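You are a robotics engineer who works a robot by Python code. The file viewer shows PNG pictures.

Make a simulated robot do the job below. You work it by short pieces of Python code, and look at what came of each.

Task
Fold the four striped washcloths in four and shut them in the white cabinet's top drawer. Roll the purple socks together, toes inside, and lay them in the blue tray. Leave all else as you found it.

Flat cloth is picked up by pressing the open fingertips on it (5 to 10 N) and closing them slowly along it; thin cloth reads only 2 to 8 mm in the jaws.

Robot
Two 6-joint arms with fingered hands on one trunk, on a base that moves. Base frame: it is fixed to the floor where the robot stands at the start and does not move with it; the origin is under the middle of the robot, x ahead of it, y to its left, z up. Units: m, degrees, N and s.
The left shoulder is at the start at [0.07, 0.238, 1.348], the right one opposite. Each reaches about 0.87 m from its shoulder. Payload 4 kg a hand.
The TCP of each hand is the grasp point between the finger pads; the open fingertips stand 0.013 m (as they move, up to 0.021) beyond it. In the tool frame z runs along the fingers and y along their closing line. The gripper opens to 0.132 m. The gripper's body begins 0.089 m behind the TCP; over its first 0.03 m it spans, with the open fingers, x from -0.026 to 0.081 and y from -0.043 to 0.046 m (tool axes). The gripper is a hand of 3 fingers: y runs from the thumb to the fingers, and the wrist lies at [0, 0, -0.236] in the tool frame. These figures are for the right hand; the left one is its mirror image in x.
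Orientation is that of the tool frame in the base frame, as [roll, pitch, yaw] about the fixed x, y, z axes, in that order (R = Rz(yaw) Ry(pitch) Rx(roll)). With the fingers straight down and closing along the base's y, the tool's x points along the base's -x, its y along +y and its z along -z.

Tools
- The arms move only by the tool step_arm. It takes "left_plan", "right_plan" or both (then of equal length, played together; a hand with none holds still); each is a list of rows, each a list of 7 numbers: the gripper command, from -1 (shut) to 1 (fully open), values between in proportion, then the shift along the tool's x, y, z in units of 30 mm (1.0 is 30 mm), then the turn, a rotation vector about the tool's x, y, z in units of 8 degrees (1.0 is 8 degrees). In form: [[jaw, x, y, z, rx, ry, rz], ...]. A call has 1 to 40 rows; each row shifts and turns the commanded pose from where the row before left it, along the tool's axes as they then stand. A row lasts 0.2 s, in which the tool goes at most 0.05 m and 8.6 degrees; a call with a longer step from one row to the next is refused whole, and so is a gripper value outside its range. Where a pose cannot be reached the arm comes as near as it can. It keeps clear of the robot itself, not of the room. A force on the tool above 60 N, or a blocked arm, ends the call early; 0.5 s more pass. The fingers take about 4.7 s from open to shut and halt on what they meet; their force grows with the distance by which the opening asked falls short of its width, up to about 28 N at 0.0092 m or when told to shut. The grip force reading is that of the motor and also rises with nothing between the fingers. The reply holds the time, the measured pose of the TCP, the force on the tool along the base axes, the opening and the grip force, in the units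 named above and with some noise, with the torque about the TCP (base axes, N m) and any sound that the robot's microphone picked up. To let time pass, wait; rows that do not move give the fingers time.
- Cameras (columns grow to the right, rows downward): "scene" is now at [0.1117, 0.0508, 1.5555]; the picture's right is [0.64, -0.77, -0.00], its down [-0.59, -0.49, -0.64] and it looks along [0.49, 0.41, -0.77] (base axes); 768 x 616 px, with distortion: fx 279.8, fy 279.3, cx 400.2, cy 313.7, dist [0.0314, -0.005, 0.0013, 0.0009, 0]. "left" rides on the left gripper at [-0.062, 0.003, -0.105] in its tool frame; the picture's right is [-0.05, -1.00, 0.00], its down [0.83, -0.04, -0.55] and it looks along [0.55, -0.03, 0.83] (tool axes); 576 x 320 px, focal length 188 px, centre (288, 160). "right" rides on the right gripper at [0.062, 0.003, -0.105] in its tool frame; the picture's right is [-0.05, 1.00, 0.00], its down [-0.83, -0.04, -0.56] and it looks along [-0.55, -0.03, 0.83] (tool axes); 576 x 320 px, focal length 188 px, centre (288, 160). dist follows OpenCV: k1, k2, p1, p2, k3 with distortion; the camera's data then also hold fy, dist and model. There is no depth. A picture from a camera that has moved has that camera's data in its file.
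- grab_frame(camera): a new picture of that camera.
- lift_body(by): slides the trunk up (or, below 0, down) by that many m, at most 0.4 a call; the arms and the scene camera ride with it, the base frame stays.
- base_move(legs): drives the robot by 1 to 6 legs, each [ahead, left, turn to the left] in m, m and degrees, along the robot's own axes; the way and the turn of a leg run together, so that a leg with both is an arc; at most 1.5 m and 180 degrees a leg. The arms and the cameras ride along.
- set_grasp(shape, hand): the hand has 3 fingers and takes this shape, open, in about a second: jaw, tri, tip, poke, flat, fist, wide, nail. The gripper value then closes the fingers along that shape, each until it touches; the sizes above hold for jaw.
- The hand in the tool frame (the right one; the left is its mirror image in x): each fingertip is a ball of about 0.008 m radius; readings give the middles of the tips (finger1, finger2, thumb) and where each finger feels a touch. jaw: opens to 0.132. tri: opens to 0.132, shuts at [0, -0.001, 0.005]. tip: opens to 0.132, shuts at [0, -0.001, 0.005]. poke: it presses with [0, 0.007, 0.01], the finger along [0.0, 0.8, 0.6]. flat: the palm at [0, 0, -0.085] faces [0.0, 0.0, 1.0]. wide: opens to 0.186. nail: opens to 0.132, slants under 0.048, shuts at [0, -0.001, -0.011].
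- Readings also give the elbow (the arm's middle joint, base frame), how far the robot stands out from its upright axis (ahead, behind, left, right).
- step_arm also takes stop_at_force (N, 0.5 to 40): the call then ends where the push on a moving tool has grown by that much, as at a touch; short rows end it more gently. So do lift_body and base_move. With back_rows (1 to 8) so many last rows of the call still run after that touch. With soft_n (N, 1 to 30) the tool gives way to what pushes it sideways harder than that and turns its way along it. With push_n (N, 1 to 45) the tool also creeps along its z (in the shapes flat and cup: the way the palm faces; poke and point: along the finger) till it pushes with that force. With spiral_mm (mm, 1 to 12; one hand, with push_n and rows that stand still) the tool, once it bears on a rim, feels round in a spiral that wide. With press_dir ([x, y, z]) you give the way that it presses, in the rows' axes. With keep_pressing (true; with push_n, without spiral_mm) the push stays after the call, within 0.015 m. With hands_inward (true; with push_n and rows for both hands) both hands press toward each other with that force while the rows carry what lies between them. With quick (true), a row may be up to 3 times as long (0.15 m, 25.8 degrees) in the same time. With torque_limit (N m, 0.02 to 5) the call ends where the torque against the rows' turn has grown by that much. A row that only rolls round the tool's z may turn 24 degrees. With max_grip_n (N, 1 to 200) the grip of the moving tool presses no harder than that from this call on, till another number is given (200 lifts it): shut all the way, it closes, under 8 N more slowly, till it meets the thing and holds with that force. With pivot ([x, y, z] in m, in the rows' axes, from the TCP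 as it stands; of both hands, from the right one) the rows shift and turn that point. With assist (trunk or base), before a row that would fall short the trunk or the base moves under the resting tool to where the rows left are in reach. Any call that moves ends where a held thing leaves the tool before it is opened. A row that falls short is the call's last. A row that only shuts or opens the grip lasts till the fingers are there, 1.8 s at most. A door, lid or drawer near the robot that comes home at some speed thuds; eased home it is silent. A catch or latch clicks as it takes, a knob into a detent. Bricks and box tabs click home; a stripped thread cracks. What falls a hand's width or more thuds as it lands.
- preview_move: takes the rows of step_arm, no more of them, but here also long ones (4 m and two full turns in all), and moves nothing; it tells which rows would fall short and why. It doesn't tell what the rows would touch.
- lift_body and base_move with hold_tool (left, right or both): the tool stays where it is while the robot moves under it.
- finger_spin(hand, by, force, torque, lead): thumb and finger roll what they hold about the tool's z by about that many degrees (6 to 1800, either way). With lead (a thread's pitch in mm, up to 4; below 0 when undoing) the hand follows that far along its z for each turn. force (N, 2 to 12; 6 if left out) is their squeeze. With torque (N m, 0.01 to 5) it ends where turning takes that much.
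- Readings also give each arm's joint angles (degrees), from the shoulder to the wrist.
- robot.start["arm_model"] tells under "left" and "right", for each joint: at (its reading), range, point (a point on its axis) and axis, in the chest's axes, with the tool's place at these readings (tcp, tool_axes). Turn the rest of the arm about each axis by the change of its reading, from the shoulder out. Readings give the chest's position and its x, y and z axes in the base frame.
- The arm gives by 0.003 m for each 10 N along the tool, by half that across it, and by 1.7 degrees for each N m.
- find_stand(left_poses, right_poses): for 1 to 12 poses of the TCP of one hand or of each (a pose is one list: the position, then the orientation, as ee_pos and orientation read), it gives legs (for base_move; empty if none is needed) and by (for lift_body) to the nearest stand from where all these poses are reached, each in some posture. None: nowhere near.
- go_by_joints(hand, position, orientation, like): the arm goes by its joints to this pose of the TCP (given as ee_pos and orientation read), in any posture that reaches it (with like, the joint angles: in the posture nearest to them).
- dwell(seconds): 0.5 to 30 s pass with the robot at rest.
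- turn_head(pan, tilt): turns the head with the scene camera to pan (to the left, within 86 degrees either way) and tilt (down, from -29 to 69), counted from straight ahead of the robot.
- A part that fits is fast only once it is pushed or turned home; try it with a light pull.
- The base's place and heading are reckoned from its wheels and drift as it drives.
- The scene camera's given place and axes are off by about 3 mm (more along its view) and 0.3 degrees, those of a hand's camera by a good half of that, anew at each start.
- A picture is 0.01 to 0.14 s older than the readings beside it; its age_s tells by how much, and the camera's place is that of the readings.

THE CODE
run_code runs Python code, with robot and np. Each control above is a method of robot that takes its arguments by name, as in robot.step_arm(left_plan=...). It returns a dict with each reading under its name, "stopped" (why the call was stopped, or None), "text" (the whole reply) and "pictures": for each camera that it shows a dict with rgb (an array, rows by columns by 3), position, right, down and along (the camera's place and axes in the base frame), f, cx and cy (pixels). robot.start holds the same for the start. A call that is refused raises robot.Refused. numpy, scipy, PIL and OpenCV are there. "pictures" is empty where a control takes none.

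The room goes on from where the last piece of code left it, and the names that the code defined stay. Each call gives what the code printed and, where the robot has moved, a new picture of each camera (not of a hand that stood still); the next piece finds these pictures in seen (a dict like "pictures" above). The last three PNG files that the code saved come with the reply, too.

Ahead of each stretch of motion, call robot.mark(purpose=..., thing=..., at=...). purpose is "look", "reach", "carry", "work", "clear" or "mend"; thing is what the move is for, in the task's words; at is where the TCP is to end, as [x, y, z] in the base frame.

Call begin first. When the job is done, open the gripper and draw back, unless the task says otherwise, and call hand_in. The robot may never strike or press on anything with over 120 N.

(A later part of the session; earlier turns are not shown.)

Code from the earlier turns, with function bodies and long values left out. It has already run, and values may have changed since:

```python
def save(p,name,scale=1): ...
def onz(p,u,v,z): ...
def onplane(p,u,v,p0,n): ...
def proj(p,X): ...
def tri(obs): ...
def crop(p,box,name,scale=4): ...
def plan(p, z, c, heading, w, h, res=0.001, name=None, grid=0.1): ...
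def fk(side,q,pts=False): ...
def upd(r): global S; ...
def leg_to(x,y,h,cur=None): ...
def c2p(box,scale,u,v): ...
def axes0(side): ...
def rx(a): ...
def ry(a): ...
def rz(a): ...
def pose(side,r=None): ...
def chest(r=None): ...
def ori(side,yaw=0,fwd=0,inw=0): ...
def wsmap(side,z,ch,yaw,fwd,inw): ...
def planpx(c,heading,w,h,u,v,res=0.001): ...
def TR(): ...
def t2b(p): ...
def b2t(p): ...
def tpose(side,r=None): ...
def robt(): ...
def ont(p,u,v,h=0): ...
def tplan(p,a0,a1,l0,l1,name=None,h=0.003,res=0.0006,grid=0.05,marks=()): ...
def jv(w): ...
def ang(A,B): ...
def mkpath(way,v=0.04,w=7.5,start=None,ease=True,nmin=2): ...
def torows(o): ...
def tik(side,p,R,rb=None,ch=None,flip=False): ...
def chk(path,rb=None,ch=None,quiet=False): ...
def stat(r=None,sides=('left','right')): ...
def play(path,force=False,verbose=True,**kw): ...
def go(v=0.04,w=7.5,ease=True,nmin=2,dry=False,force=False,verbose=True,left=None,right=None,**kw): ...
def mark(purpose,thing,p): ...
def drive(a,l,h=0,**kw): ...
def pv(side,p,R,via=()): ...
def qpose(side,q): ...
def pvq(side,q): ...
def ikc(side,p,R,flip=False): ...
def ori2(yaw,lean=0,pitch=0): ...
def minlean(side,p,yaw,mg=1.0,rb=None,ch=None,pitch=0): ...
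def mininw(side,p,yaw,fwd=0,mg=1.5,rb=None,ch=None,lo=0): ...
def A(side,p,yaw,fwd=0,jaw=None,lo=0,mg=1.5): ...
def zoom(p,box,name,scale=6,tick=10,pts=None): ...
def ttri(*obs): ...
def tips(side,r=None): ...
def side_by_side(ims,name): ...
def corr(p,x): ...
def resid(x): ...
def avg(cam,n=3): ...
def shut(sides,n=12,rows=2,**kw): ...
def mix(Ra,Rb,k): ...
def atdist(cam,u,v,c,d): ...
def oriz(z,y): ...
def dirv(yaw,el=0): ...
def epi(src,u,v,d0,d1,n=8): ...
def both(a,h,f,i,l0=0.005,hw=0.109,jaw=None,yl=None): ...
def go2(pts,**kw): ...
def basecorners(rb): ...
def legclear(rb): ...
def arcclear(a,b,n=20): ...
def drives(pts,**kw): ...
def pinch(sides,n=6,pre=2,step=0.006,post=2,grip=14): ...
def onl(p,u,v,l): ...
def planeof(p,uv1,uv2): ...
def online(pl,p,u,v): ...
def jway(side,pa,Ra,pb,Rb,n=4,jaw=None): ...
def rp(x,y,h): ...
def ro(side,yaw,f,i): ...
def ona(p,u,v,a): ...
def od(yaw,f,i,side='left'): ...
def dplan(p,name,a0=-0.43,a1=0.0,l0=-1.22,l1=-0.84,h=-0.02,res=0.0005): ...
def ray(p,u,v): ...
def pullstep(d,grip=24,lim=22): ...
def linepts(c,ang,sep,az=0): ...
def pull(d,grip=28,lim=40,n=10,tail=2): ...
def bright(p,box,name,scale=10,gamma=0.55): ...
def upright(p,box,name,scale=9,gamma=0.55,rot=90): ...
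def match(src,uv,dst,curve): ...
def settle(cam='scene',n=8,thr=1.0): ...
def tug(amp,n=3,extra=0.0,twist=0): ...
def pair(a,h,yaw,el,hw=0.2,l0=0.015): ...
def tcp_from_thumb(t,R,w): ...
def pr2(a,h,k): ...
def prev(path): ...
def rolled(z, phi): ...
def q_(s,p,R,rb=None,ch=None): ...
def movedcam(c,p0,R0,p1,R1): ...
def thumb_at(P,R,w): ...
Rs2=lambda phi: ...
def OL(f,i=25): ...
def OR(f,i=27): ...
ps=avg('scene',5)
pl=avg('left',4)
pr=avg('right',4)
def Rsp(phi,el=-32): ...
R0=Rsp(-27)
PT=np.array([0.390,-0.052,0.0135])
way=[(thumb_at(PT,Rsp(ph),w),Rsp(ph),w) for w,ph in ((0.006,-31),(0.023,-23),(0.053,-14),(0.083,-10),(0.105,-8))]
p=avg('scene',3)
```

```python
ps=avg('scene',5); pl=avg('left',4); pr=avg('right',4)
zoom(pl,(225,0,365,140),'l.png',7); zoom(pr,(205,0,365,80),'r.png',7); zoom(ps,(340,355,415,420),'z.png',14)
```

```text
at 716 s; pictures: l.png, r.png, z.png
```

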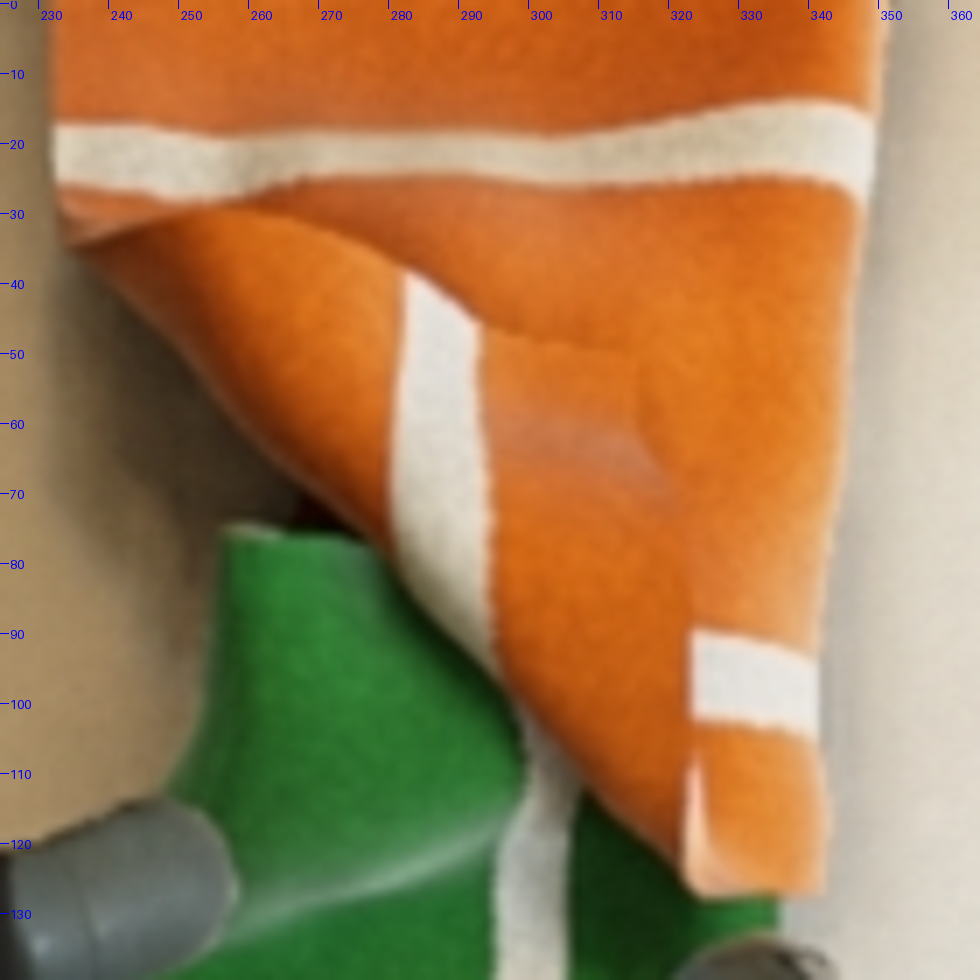

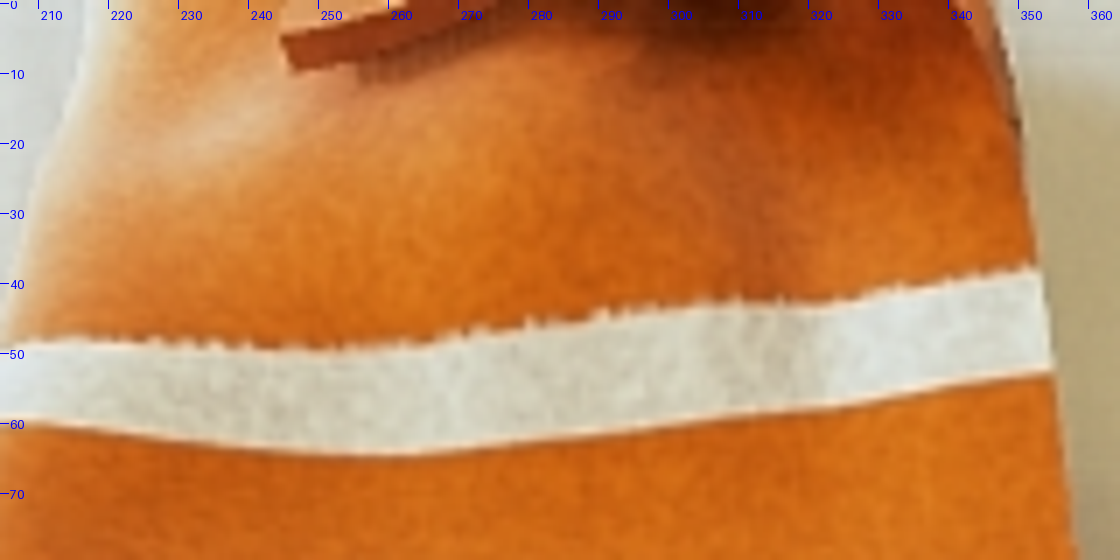

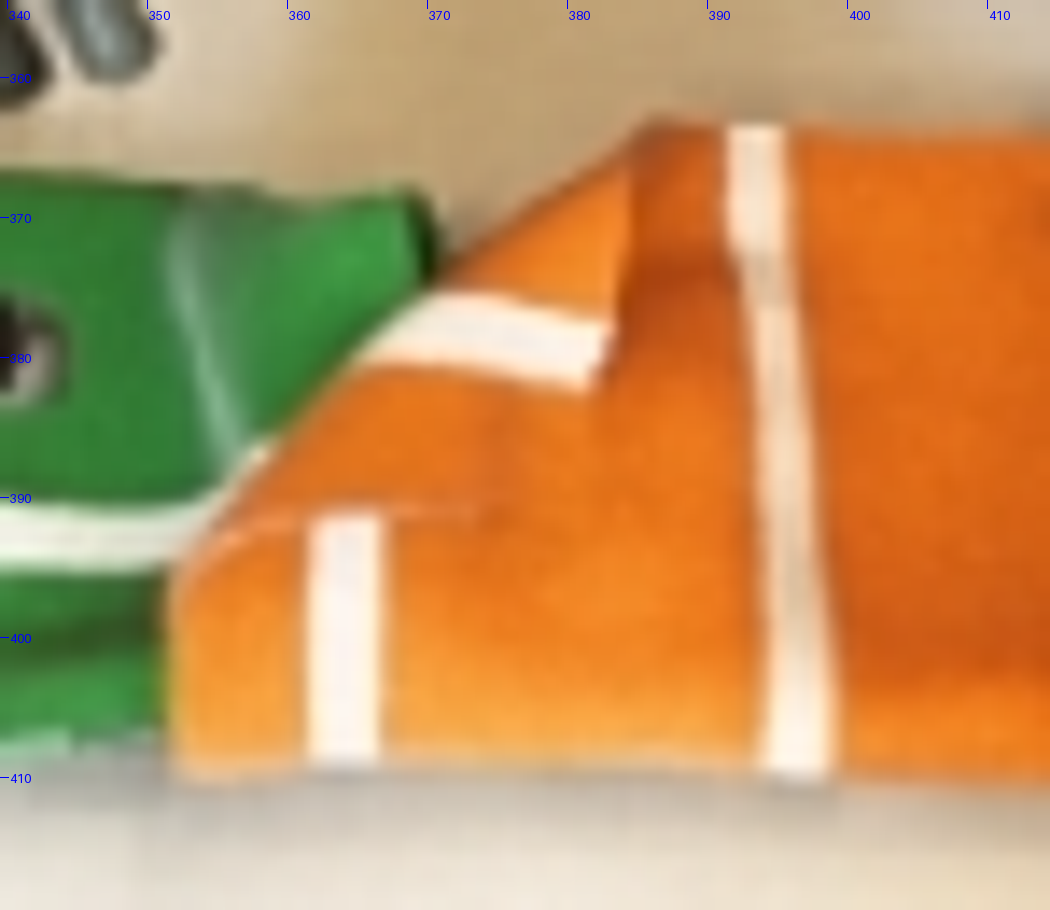

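```python
for n,a in dict(O2=((pl,315.5,49.5),(pr,245.5,7)),
  s1end=((pl,287.5,41.5),(ps,382.3,380)), s1hinge=((pl,289,88),(ps,367.5,378)), sideedge_s1=((pl,323.5,96),(ps,364.3,391)),
  hingeL=((pl,324,126),(ps,352,396)), hingeR=((pl,233,34),(ps,386,363)), s2far=((pl,232.3,22),(pr,353.5,45),(ps,393.5,363.3))).items():
    X,e=ttri(*a); print(n,np.round(X,3),np.round(e,1))
```

```text
O2 [0.411 0.071 0.04 ] [0.8 1. ]
s1end [0.439 0.072 0.054] [2.  0.7]
s1hinge [0.437 0.114 0.062] [2.4 0.9]
sideedge_s1 [0.403 0.12  0.058] [1.7 0.6]
hingeL [0.397 0.15  0.044] [1.  0.4]
hingeR [0.495 0.065 0.05 ] [1.7 0.5]
s2far [0.502 0.044 0.034] [0.6 1.  0.1]
at 716 s; pictures: none, as the robot has not moved
```

```python
pts=[(0.385,0.085,0.05),(0.44,0.11,0.062),(0.49,0.15,0.066)]
for yaw in (-30,-45,-60):
  for el in (-20,-35):
    for phi in (-60,-90):
        z=dirv(yaw,el); R=rolled(z,phi)
        print('L',yaw,el,phi,[q_('left',thumb_at(P,R,0.08),R) for P in pts])
pts=[(0.45,0.04,0.042),(0.468,0.11,0.062),(0.485,0.15,0.066)]
for yaw in (75,90,105):
    R=rolled(dirv(yaw,-15),-45); print('R',yaw,[q_('right',thumb_at(P,R,0.09),R) for P in pts])
```

```text
L -30 -20 -60 ['[-23 -12   0 109  51 -36 -40] m-3', '[-14  -6   0 104  49 -37 -30] m4', '[ -5   3   0  97  54 -37 -26] m12']
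L -30 -20 -90 ['[-26 -18   0 111  49 -38 -74] m-9', '[-16 -11   0 107  45 -38 -62] m-1', '[ -7  -2   0 100  49 -38 -55] m8']
L -30 -35 -60 ['[-18 -18   0 113  21 -52 -20] m-9', '[ -8 -10   0 108  23 -54 -12] m-1', '[  1  -1   0 100  30 -54  -8] m8']
L -30 -35 -90 ['[-21 -26   0 114  18 -52 -55] m-16', '[-10 -16   0 109  19 -55 -44] m-7', '[  0  -6   0 102  25 -55 -38] m4']
L -45 -20 -60 ['[-16  -2   0 104  62 -48 -44] m7', '[ -7   3   0  98  64 -49 -39] m12', '[  2   9   0  89  71 -49 -40] m18']
L -45 -20 -90 ['[-19  -7   0 108  58 -49 -74] m2', '[-10  -1   0 102  60 -50 -69] m8', '[ -1   6   0  94  67 -49 -68] m15']
L -45 -35 -60 ['[-12  -9   0 109  35 -62 -27] m0', '[ -2  -3   0 102  38 -63 -22] m7', '[  7   5   0  93  46 -62 -22] m14']
L -45 -35 -90 ['[-15 -15   0 112  31 -63 -59] m-6', '[ -4  -7   0 106  34 -64 -53] m2', '[  5   1   0  97  42 -63 -51] m10']
L -60 -20 -60 ['[ -8   3   0  97  71 -61 -50] m12', '[  2   7   0  89  74 -62 -48] m16', '[ 11  11   0  77  79 -64 -52] m21']
L -60 -20 -90 ['[-12   1   0 102  68 -62 -79] m10', '[ -2   5   0  94  71 -63 -76] m14', '[  7  10   0  83  77 -63 -78] m19']
L -60 -35 -60 ['[ -5  -3   0 103  45 -72 -35] m6', '[  5   2   0  94  50 -72 -34] m11', '[ 14   7   0  83  56 -71 -36] m16']
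L -60 -35 -90 ['[ -8  -7   0 107  42 -73 -66] m2', '[  2  -1   0  99  47 -73 -63] m8', '[ 11   5   0  89  54 -72 -64] m15']
R 75 ['[ 18  -3   0  61  75 -71 -52] m7', '[ 22 -11   0  57  68 -67 -50] m-0', '[ 27 -14   0  48  67 -63 -53] m-2']
R 90 ['[ 34  -3   0  36  74 -83 -64] m11', '[ 41  -9   0  26  72 -76 -65] m6', 'none']
R 105 ['none', 'none', 'none']
at 716 s; pictures: none, as the robot has not moved
```

```python
Rk=rolled(dirv(-47,-27),-72); wk=0.075
pL,Rl=tpose('left')
mark('mend','orange washcloth',thumb_at((0.50,0.152,0.066),Rk,wk))
way=[(thumb_at(P,Rk,wk)+d,R,wk) for P,d,R in (((0.37,0.12,0.085),np.array([0,0.01,0.0]),mix(Rl,Rk,0.75)),((0.378,0.092,0.048),0,Rk))]
go(left=way,v=0.025)
print(tips('left'))
go(left=[(thumb_at(P,Rk,wk),Rk,wk) for P in ((0.405,0.092,0.046),(0.43,0.105,0.058),(0.46,0.125,0.065))],v=0.01)
p=avg('scene',3); zoom(p,(280,330,480,470),'z.png',6)
save(avg('left',2),'l.png',2)
```

```text
left rows 10 min margin 4.8 at row 10 [-16.  -4.   0. 109.  50. -55. -48.] end q [-16.  -4.   0. 109.  50. -55. -48.] max joint step 10 min elbow h 0.21
left err mm [-0.   0.  -0.3] deg 0.5
left p [0.4   0.09  0.089] F [1.8 1.4 0.9] w 0.0745 grip 0.0 tip h [0.12  0.113 0.04 ]
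t 719.0 chest 1.305 stopped None ["left joints allow a turn about the tool's z of: [120.0, -220.0]"]
[[0.419 0.073 0.128]
 [0.433 0.091 0.121]
 [0.378 0.092 0.048]]
left rows 12 min margin 4.6 at row 1 [-16.  -5.   0. 108.  50. -55. -48.] end q [ -2.   3.   0.  98.  54. -56. -42.] max joint step 2 min elbow h 0.21
left err mm [ 0.4 -0.3 -0.1] deg 0.4
left p [0.482 0.122 0.106] F [1.4 1.6 0.4] w 0.0748 grip 0.0 tip h [0.137 0.13  0.057]
t 721.8 chest 1.305 stopped None ["left joints allow a turn about the tool's z of: [130.0, -210.0]"]
at 722 s; pictures: scene, left, z.png, l.png
```

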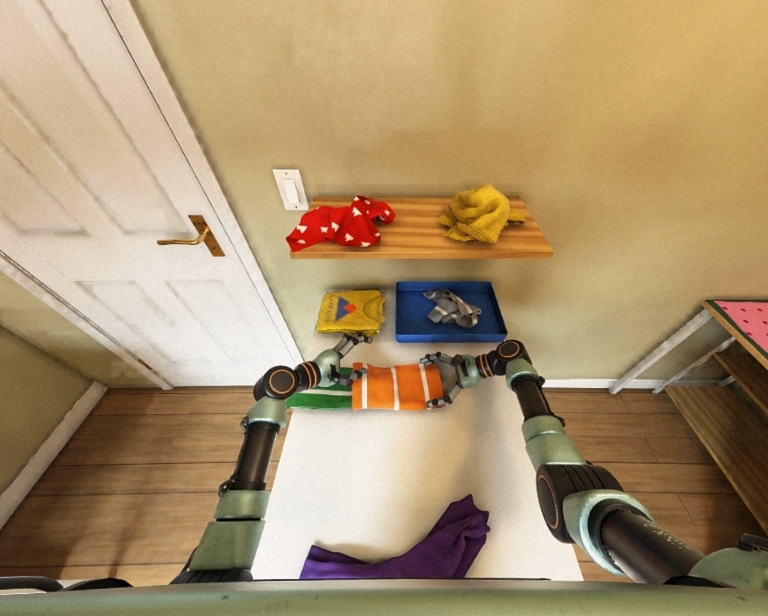

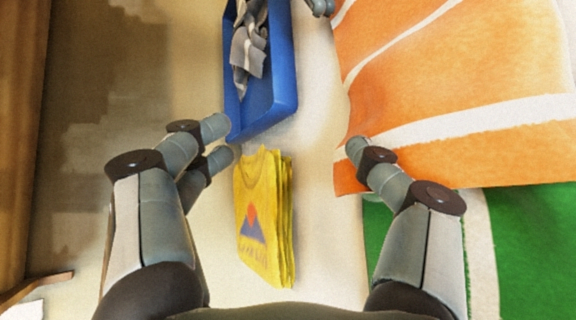

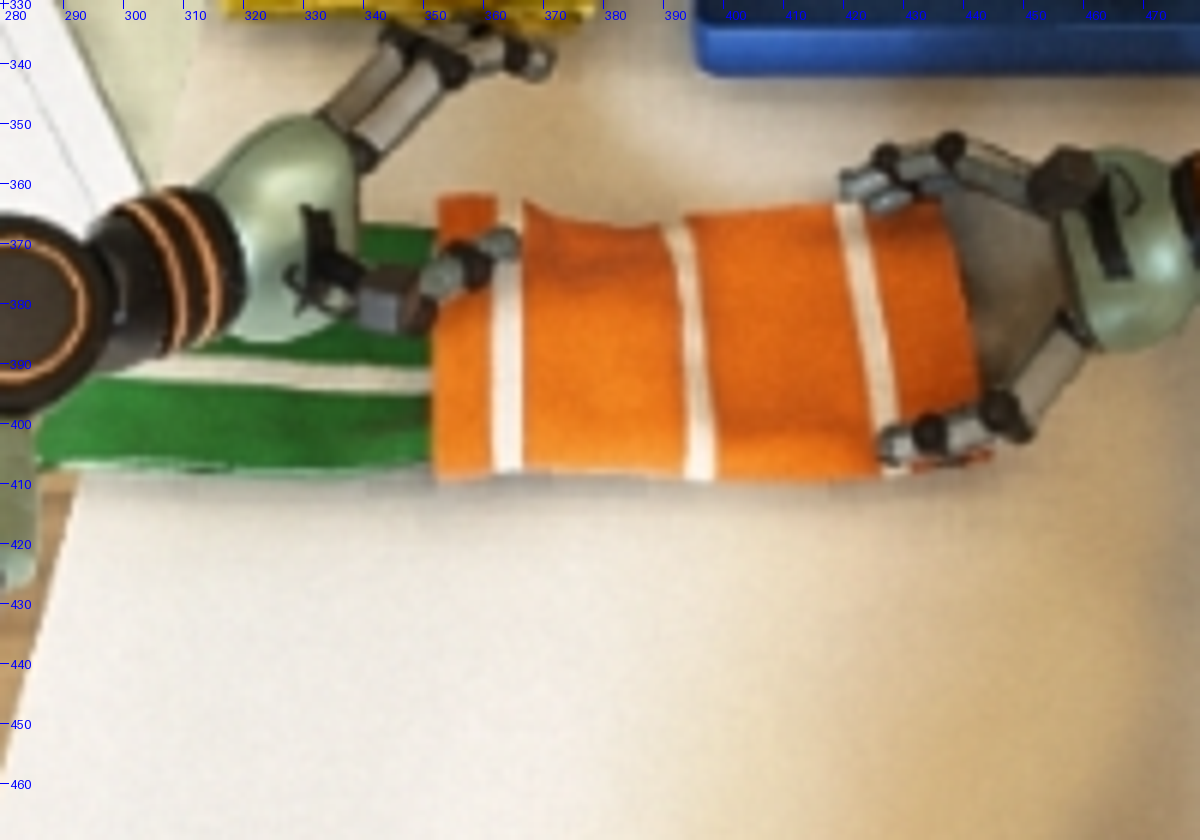

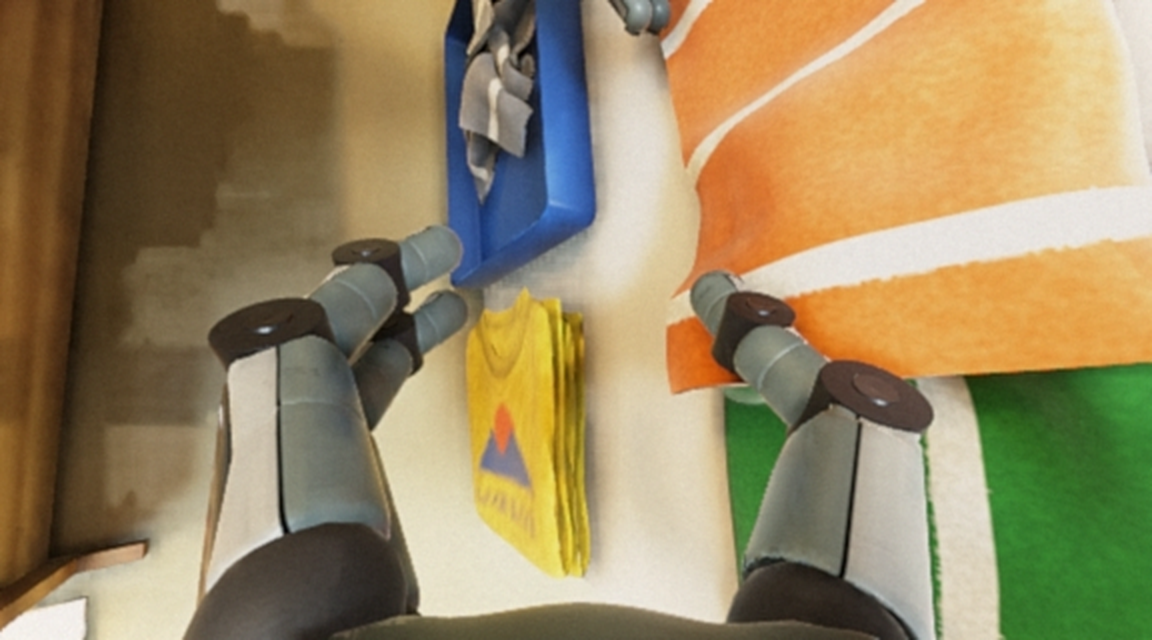

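```python
go(left=[(thumb_at(P,Rk,wk),Rk,wk) for P in ((0.478,0.135,0.060),(0.50,0.148,0.056),(0.50,0.20,0.10))],v=0.015)
pr=avg('right',4); zoom(pr,(160,120,400,240),'r.png',5)
print(ont(pr,341,218.5,0.004),ont(pr,387.5,212.5,0.006),ont(pr,175,218,0.006))
p=avg('scene',3); tplan(p,0.30,0.62,-0.20,0.38,'a.png',h=0.01,res=0.0005)
save(avg('left',2),'l.png',2)
```

```text
left rows 10 min margin 12.4 at row 1 [ -1.   3.   0.  97.  55. -56. -43.] end q [  6.  16.   0.  94.  65. -58. -39.] max joint step 3 min elbow h 0.21
left err mm [-0.4  0.2 -0.7] deg 0.6
left p [0.521 0.198 0.14 ] F [1.7 2.  0.5] w 0.0748 grip 0.1 tip h [0.171 0.164 0.091]
t 724.2 chest 1.305 stopped None ["left joints allow a turn about the tool's z of: [130.0, -210.0]"]
[ 0.487 -0.092  0.004] [ 0.519 -0.087  0.006] [ 0.38  -0.095  0.006]
at 724 s; pictures: scene, left, r.png, a.png, l.png
```

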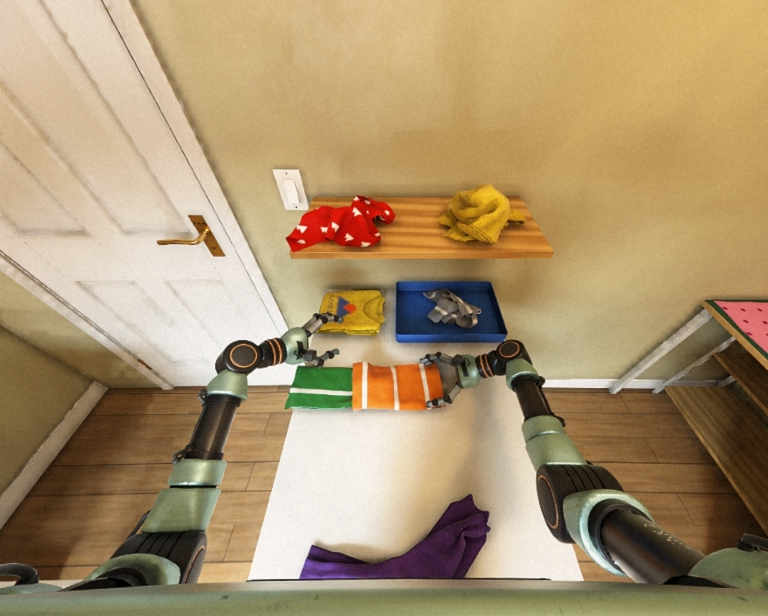

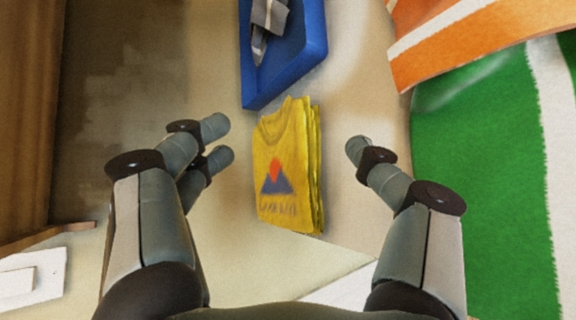

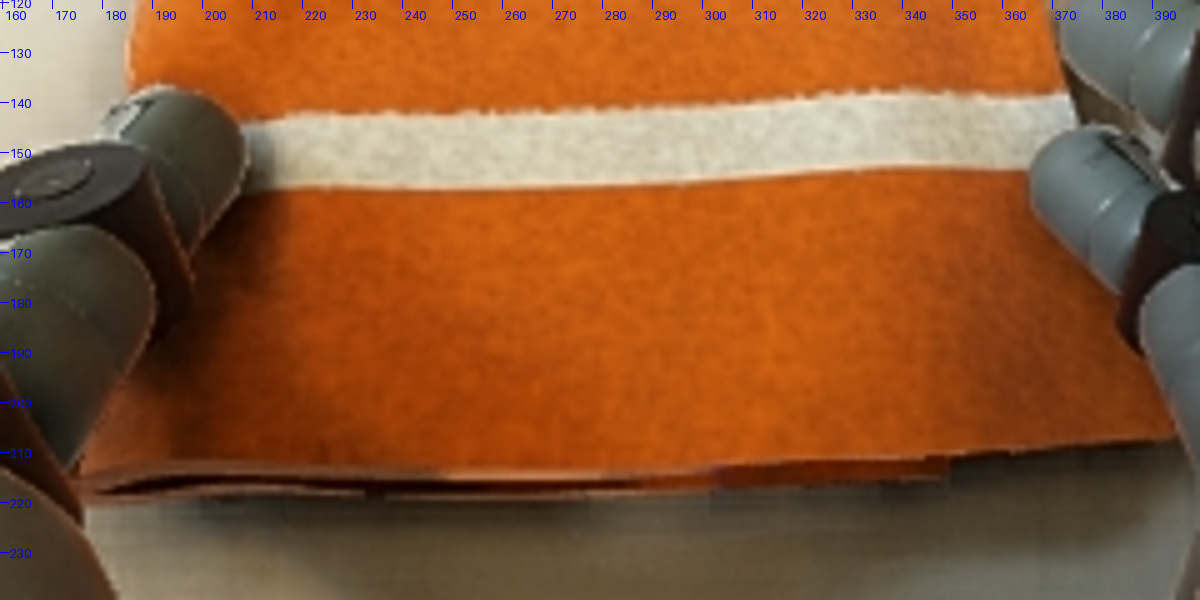

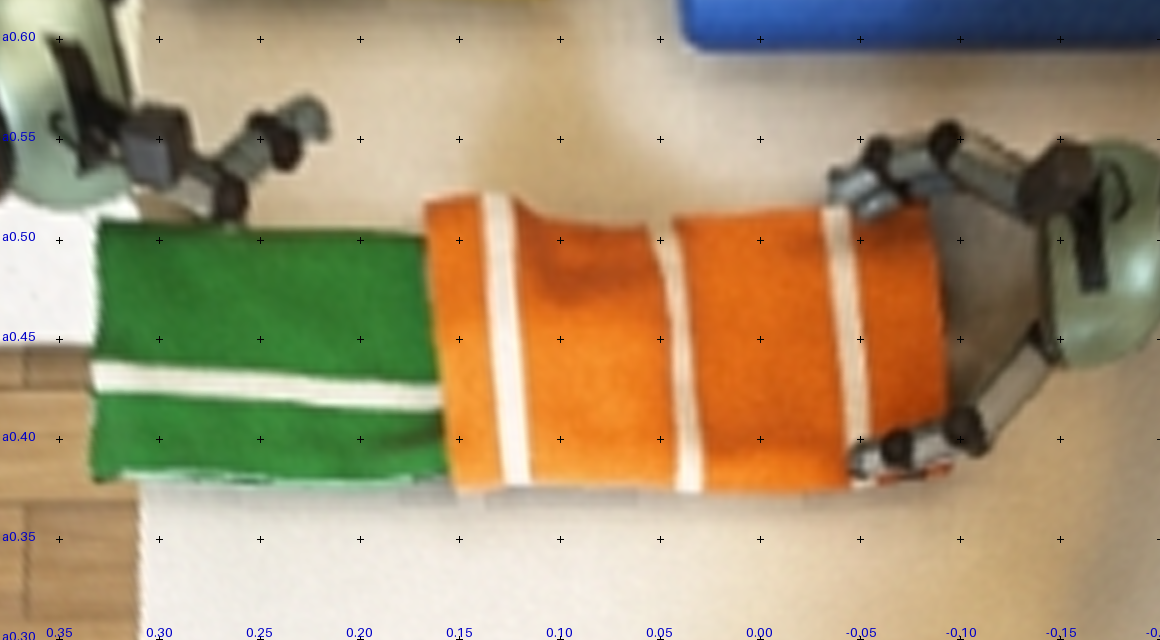

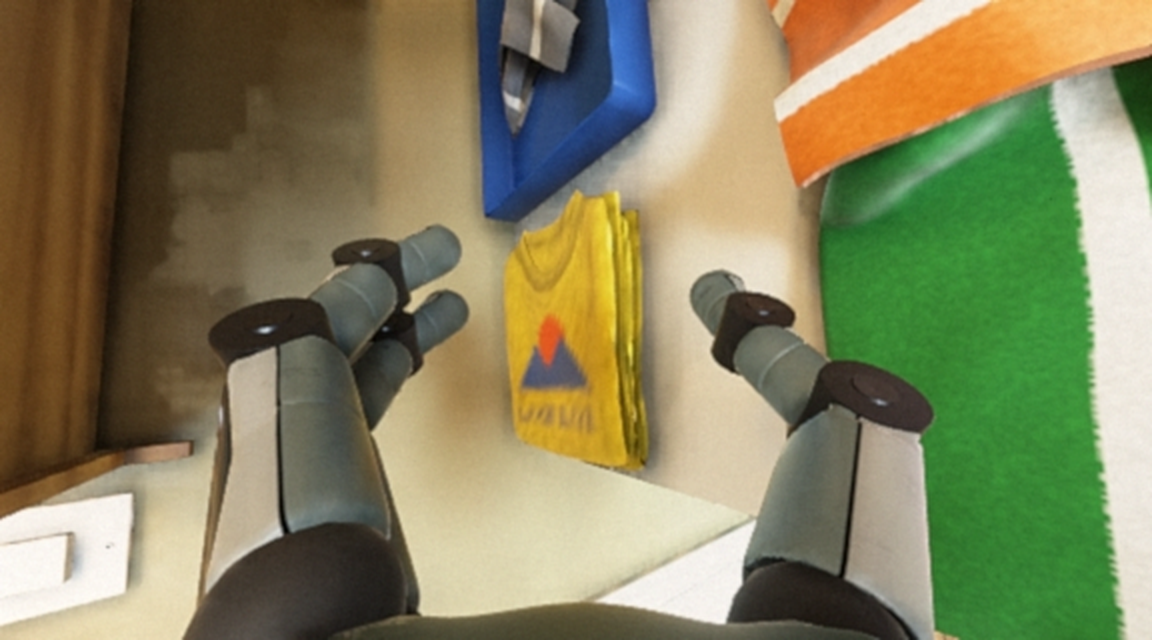

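```python
def fing_at(P,R,w,side='right'):
    c=[np.array([sx*0.012,w/2+0.008,0.005]) for sx in (1,-1)]
    c=min(c,key=lambda v:(R@v)[2]); return np.array(P)-R@c
w=0.105; R1=Rsp(8)
mark('work','orange washcloth',fing_at((0.488,-0.058,0.0115),R1,w))
go(right=[(fing_at((0.511,-0.055,0.021),Rsp(-2),w),Rsp(-2),w),(fing_at((0.511,-0.058,0.016),R1,w),R1,w)],v=0.008,w=4,verbose=False)
r=go(right=[(fing_at((0.511,-0.058,0.008),R1,w),R1,w)],v=0.003,ease=False,stop_at_force=2,verbose=False)
print(tips('right'),r['stopped']); pR,_=tpose('right')
go(right=[(pR+[0,0,-0.0012],R1,w),(pR+[-0.024,0,-0.0005],R1,w)],v=0.004)
print(tips('right'))
pr=avg('right',4); zoom(pr,(130,100,420,260),'r.png',4)
p=avg('scene',3); tplan(p,0.30,0.62,-0.20,0.38,'a.png',h=0.01,res=0.0005)
```

```text
[[ 0.516 -0.045  0.032]
 [ 0.512 -0.058  0.012]
 [ 0.393 -0.039  0.037]] stopped in row 3 (right hand): the force on the tool changed by as much as was asked; the commanded pose now lies on the row's line, as far along as the tool got
right rows 9 min margin 13.8 at row 9 [ 15.   4.   0.  67.  63. -86.   2.] end q [ 15.   4.   0.  67.  63. -86.   2.] max joint step 2 min elbow h 0.23
right err mm [-0.  0.  0.] deg 0.2
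right p [ 0.43  -0.049  0.031] F [ 1.1 -0.4  1.9] w 0.1047 grip 0.0 tip h [0.023 0.003 0.029]
t 729.0 chest 1.305 stopped None ["right joints allow a turn about the tool's z of: [170.0, -170.0]"]
[[ 0.492 -0.045  0.031]
 [ 0.488 -0.058  0.011]
 [ 0.369 -0.039  0.037]]
at 729 s; pictures: scene, right, r.png, a.png
```

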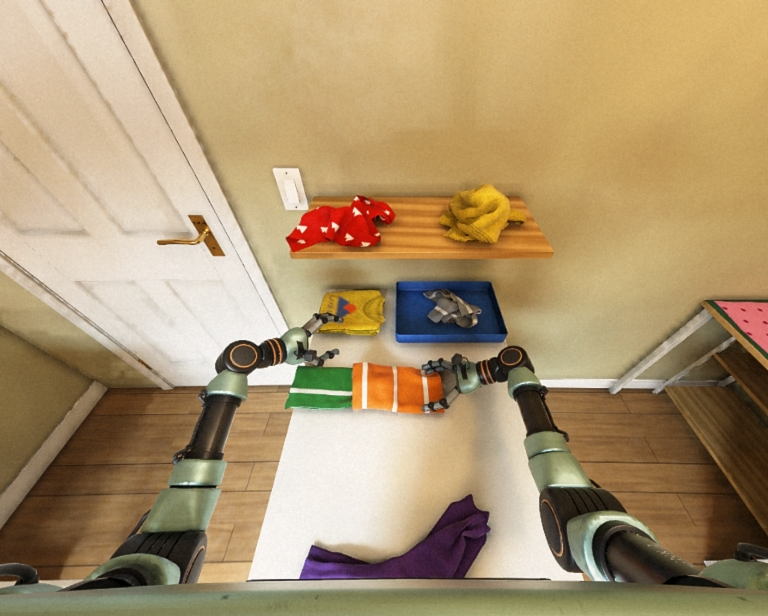

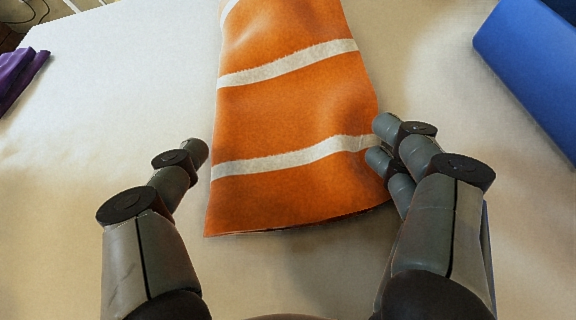

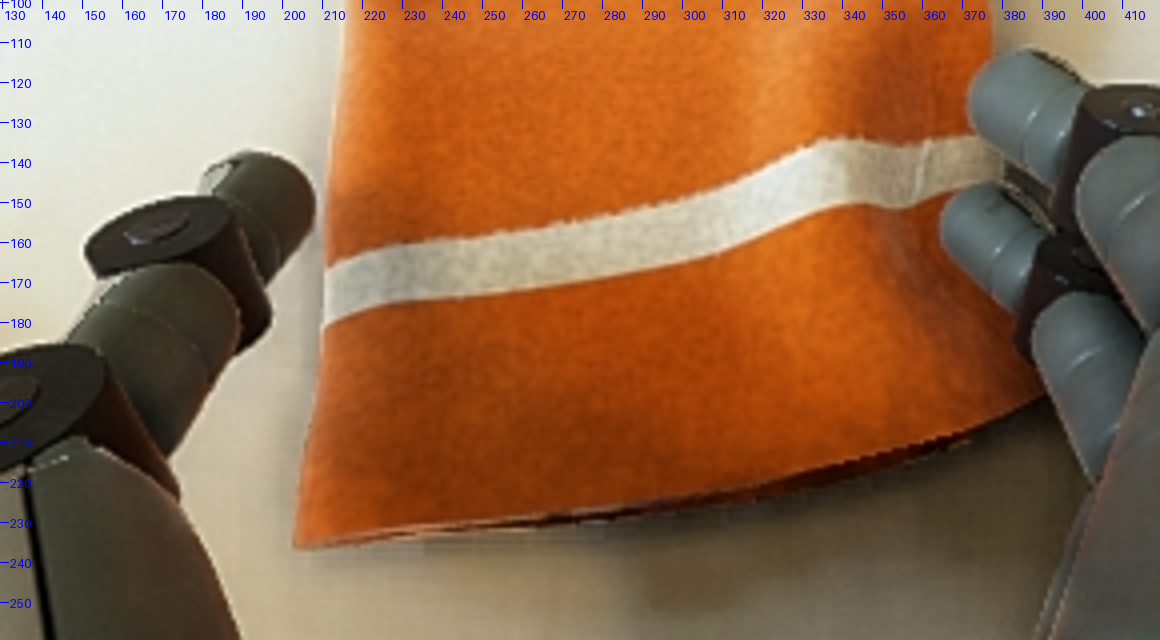

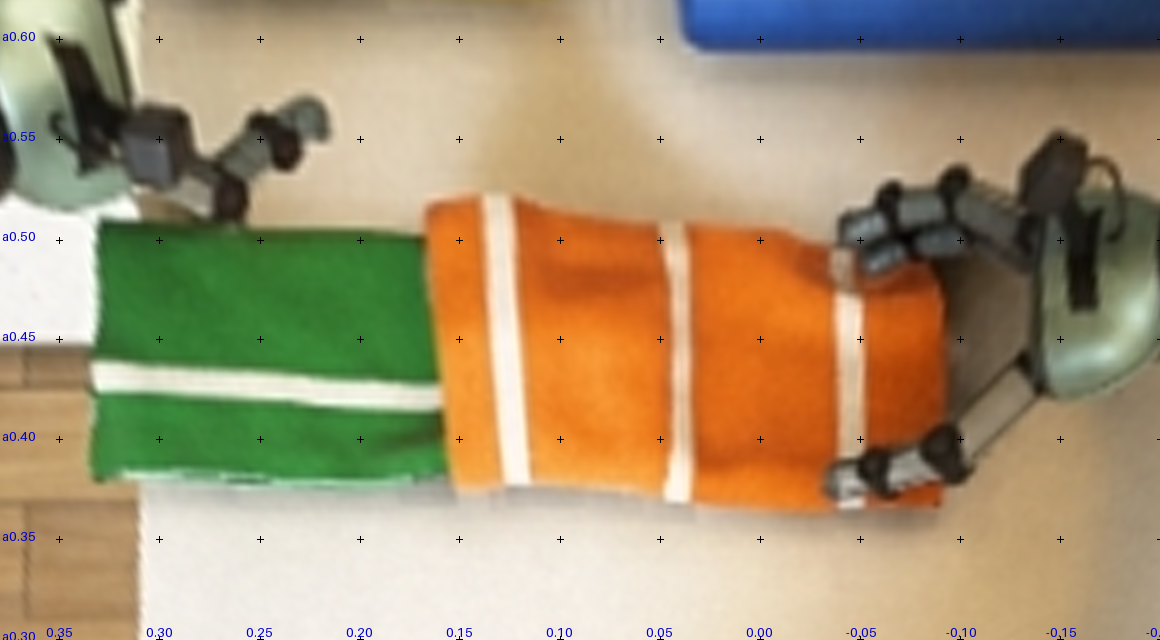

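```python
for lean in (0,14,25):
    RSL=ori2(-90,lean,42); RSR=ori2(90,-lean,42)
    print(lean,np.round(RSL[:,2],2),'L scoop',q_('left',[0.442,0.31,0.01],RSL),'L after',q_('left',[0.38,0.06,0.035],RSL),'R scoop',q_('right',[0.38,-0.315,0.01],RSR),q_('right',[0.435,-0.315,0.01],RSR))
print(q_('right',[0.37,-0.30,0.024],Rsp(-10)),q_('right',[0.37,-0.30,0.02],ori('right',0,5,25)))
```

```text
0 [ 0.   -0.67 -0.74] L scoop [  24   23    0   53   62  -91 -107] m24 L after [  6  -7   0  89  35 -93 -87] m2 R scoop [  12   32    0   63   72  -91 -108] m24 [  27   27    0   44   64  -92 -114] m23
14 [ 0.18 -0.67 -0.72] L scoop [  14   25    0   65   69  -81 -113] m34 L after [ -2  -8   0  96  34 -84 -97] m1 R scoop [   3   36    0   72   81  -78 -116] m37 [  16   31    0   58   74  -82 -119] m33
25 [ 0.31 -0.67 -0.67] L scoop [   7   27    0   71   76  -71 -121] m36 L after [  -7   -9    0  100   36  -74 -107] m1 R scoop [  -4   38    0   76   89  -68 -125] m47 [   9   32    0   64   82  -73 -127] m42
[ 14  32   0  52  87 -95 -35] m20 [  1  32   0  89  57 -86  -2] m29
at 729 s; pictures: none, as the robot has not moved
```

```python
RSL=ori2(-90,6,44); ws=0.055
pL,Rl=tpose('left'); pR,Rr=tpose('right')
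RD=Rsp(-10); wd=0.055
mark('reach','green washcloth',thumb_at((0.442,0.352,-0.008),RSL,ws))
go(left=[(thumb_at((0.47,0.31,0.085),RSL,ws),mix(Rl,RSL,0.7),0.06),(thumb_at((0.444,0.352,0.035),RSL,ws),RSL,ws),(thumb_at((0.442,0.354,-0.008),RSL,ws),RSL,ws)],
   right=[(pR+[0,0,0.015],Rr,0.09),(thumb_at((0.392,-0.048,0.036),RD,wd),RD,0.07),(thumb_at((0.390,-0.046,0.026),RD,wd),RD,wd)],v=0.025)
print(tips('left'),tips('right'))
pl=avg('left',3); save(pl,'l.png',2)
tplan(pl,0.33,0.55,0.15,0.40,'a.png',h=0.005,res=0.0004,marks=tips('left'))
```

```text
left rows 13 min margin 23.4 at row 10 [  19.   29.    0.   66.   71.  -92. -104.] end q [  20.   27.    0.   57.   69.  -89. -111.] max joint step 8 min elbow h 0.22
right rows 13 min margin 13.6 at row 13 [ 15.   4.   0.  68.  62. -86. -16.] end q [ 15.   4.   0.  68.  62. -86. -16.] max joint step 6 min elbow h 0.23
left err mm [ 0.   0.3 -0.6] deg 0.1
right err mm [-0.6 -0.2  0. ] deg 0.8
left p [0.439 0.331 0.019] F [2.1 2.5 0.5] w 0.0546 grip 0.0 tip h [ 0.031  0.034 -0.017]
right p [ 0.425 -0.048  0.033] F [ 0.3 -0.1 -0.6] w 0.0554 grip 0.2 tip h [0.038 0.018 0.019]
t 732.7 chest 1.305 stopped None ["left joints allow a turn about the tool's z of: [60.0, -280.0]", "right joints allow a turn about the tool's z of: [180.0, -150.0]"]
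[[ 0.425  0.301  0.039]
 [ 0.448  0.301  0.042]
 [ 0.442  0.355 -0.009]] [[ 0.459 -0.035  0.046]
 [ 0.463 -0.047  0.026]
 [ 0.389 -0.045  0.027]]
at 733 s; pictures: scene, right, left, l.png, a.png
```

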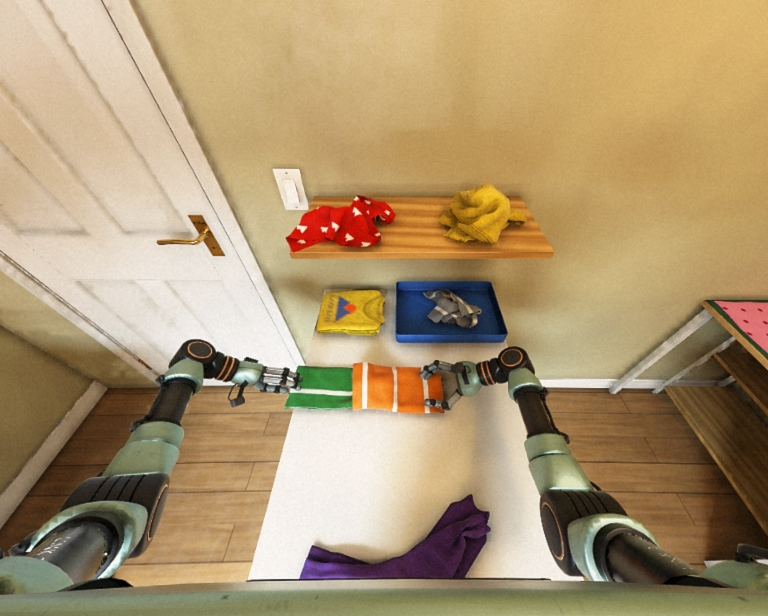

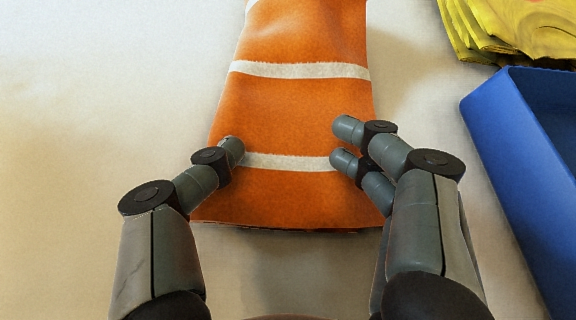

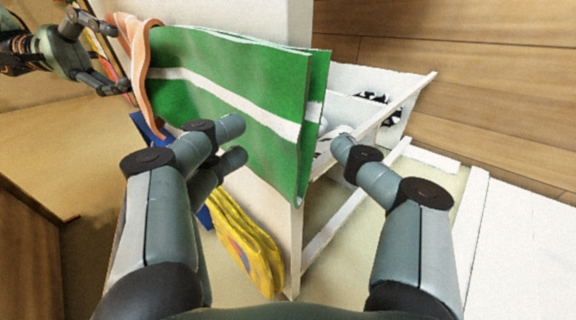

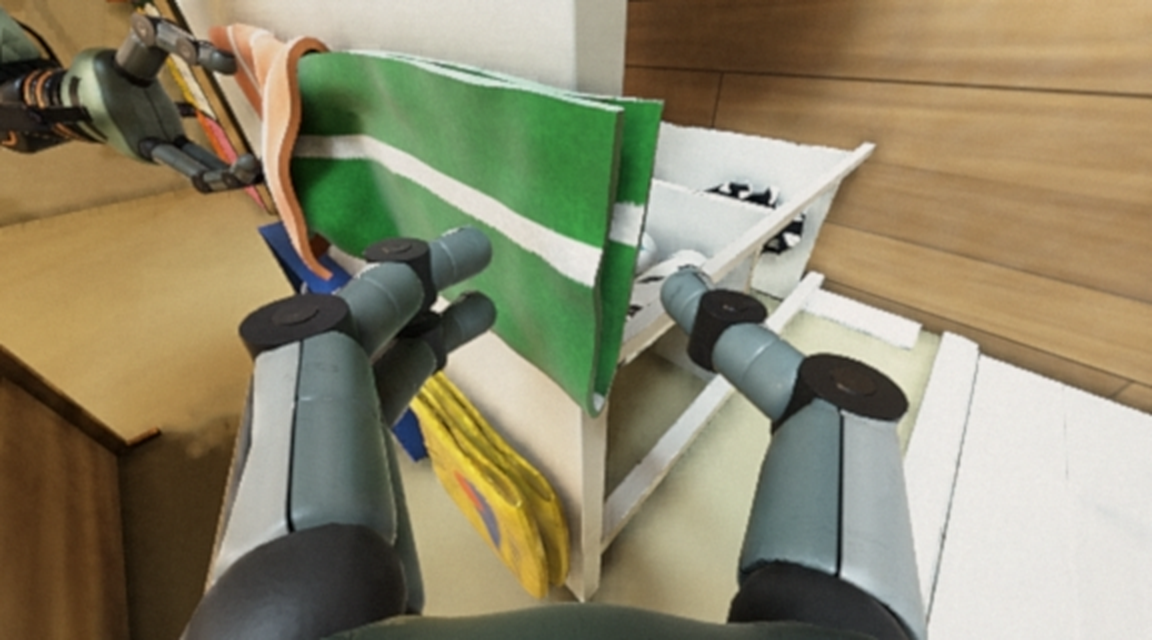

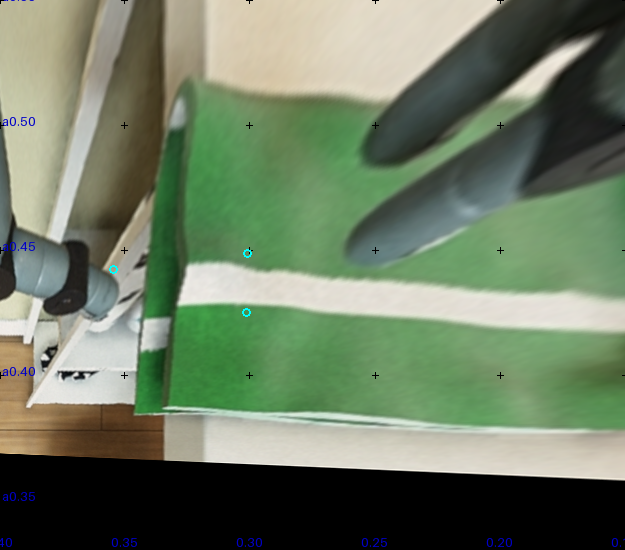

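```python
A=0.44
way=[(thumb_at((A,l,h),RSL,w_),RSL,w_) for l,h,w_ in ((0.349,-0.02,0.058),(0.3255,-0.02,0.058),(0.3245,0.004,0.052),(0.316,0.0125,0.04),(0.309,0.0135,0.028))]
go(left=way,v=0.009)
pl=avg('left',2); save(pl,'l.png',2); print(tips('left'))
```

```text
left rows 13 min margin 26.0 at row 10 [  17.   25.    0.   66.   68.  -89. -105.] end q [  17.   24.    0.   65.   67.  -89. -105.] max joint step 2 min elbow h 0.26
left err mm [ 0.7 -0.   0.2] deg 0.1
left p [0.439 0.295 0.032] F [2.3 2.8 0.3] w 0.028 grip 0.2 tip h [0.034 0.037 0.006]
t 735.8 chest 1.305 stopped None ["left joints allow a turn about the tool's z of: [60.0, -270.0]"]
[[0.425 0.275 0.042]
 [0.449 0.276 0.045]
 [0.441 0.308 0.014]]
at 736 s; pictures: scene, left, l.png
```

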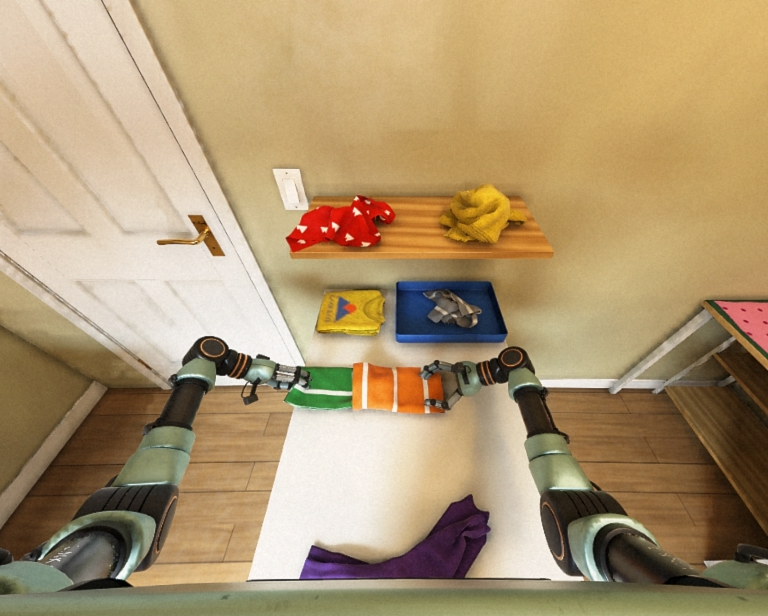

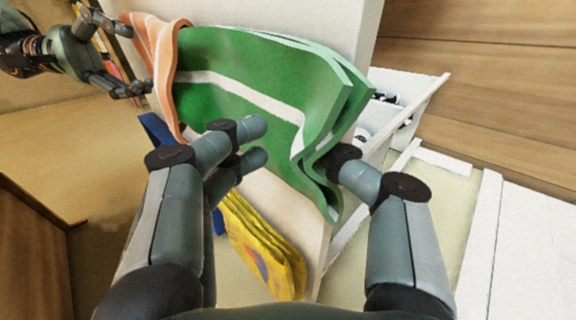

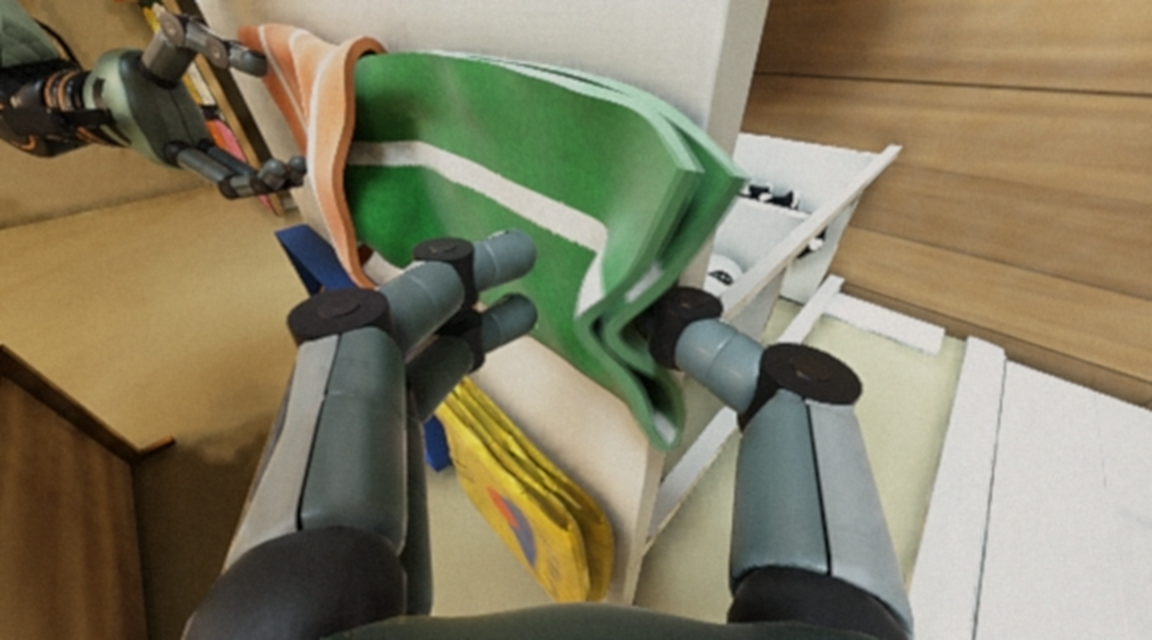

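```python
go(left=[(thumb_at((A,0.309,0.0145),RSL,0.014),RSL,0.014),(thumb_at((A,0.309,0.016),RSL,0.006),RSL,0.004)],v=0.004,verbose=False,max_grip_n=14)
shut(('left',),14)
mark('reach','orange washcloth',[0.425,-0.048,0.022])
pR,_=tpose('right')
r=go(right=[(pR+[0,0,-0.016],RD,wd)],v=0.004,ease=False,stop_at_force=2.5)
print(tips('right'))
pl=avg('left',2); save(pl,'l.png',2)
```

```text
left p [0.438 0.303 0.027] F [2.7 2.4 0.1] w 0.0084 grip 14.0 tip h [0.021 0.024 0.013]
t 738.9 chest 1.305 stopped None ['left_mean force: [-2.73, 2.31, 0.11]', 'right_mean force: [-0.03, 0.42, -0.62]', "left joints allow a turn about the tool's z of: [60.0, -270.0]"]
right rows 4 min margin 13.5 at row 4 [ 15.   4.   0.  64.  63. -84. -19.] end q [ 15.   4.   0.  64.  63. -84. -19.] max joint step 1 min elbow h 0.23
right err mm [0.2 0.2 6.8] deg 0.4
right p [ 0.426 -0.048  0.024] F [ 0.1 -0.6  1.6] w 0.0546 grip 0.0 tip h [0.029 0.008 0.009]
t 740.3 chest 1.305 stopped stopped in row 4 (right hand): the force on the tool changed by as much as was asked; the commanded pose now lies on the row's line, as far along as the tool got ["right joints allow a turn about the tool's z of: [190.0, -150.0]", "stopped in row 4 (right hand): the force on the tool changed by as much as was asked; the commanded pose now lies on the row's line, as far along as the tool got"]
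[[ 0.459 -0.034  0.037]
 [ 0.463 -0.047  0.016]
 [ 0.39  -0.047  0.017]]
at 740 s; pictures: scene, right, left, l.png
```

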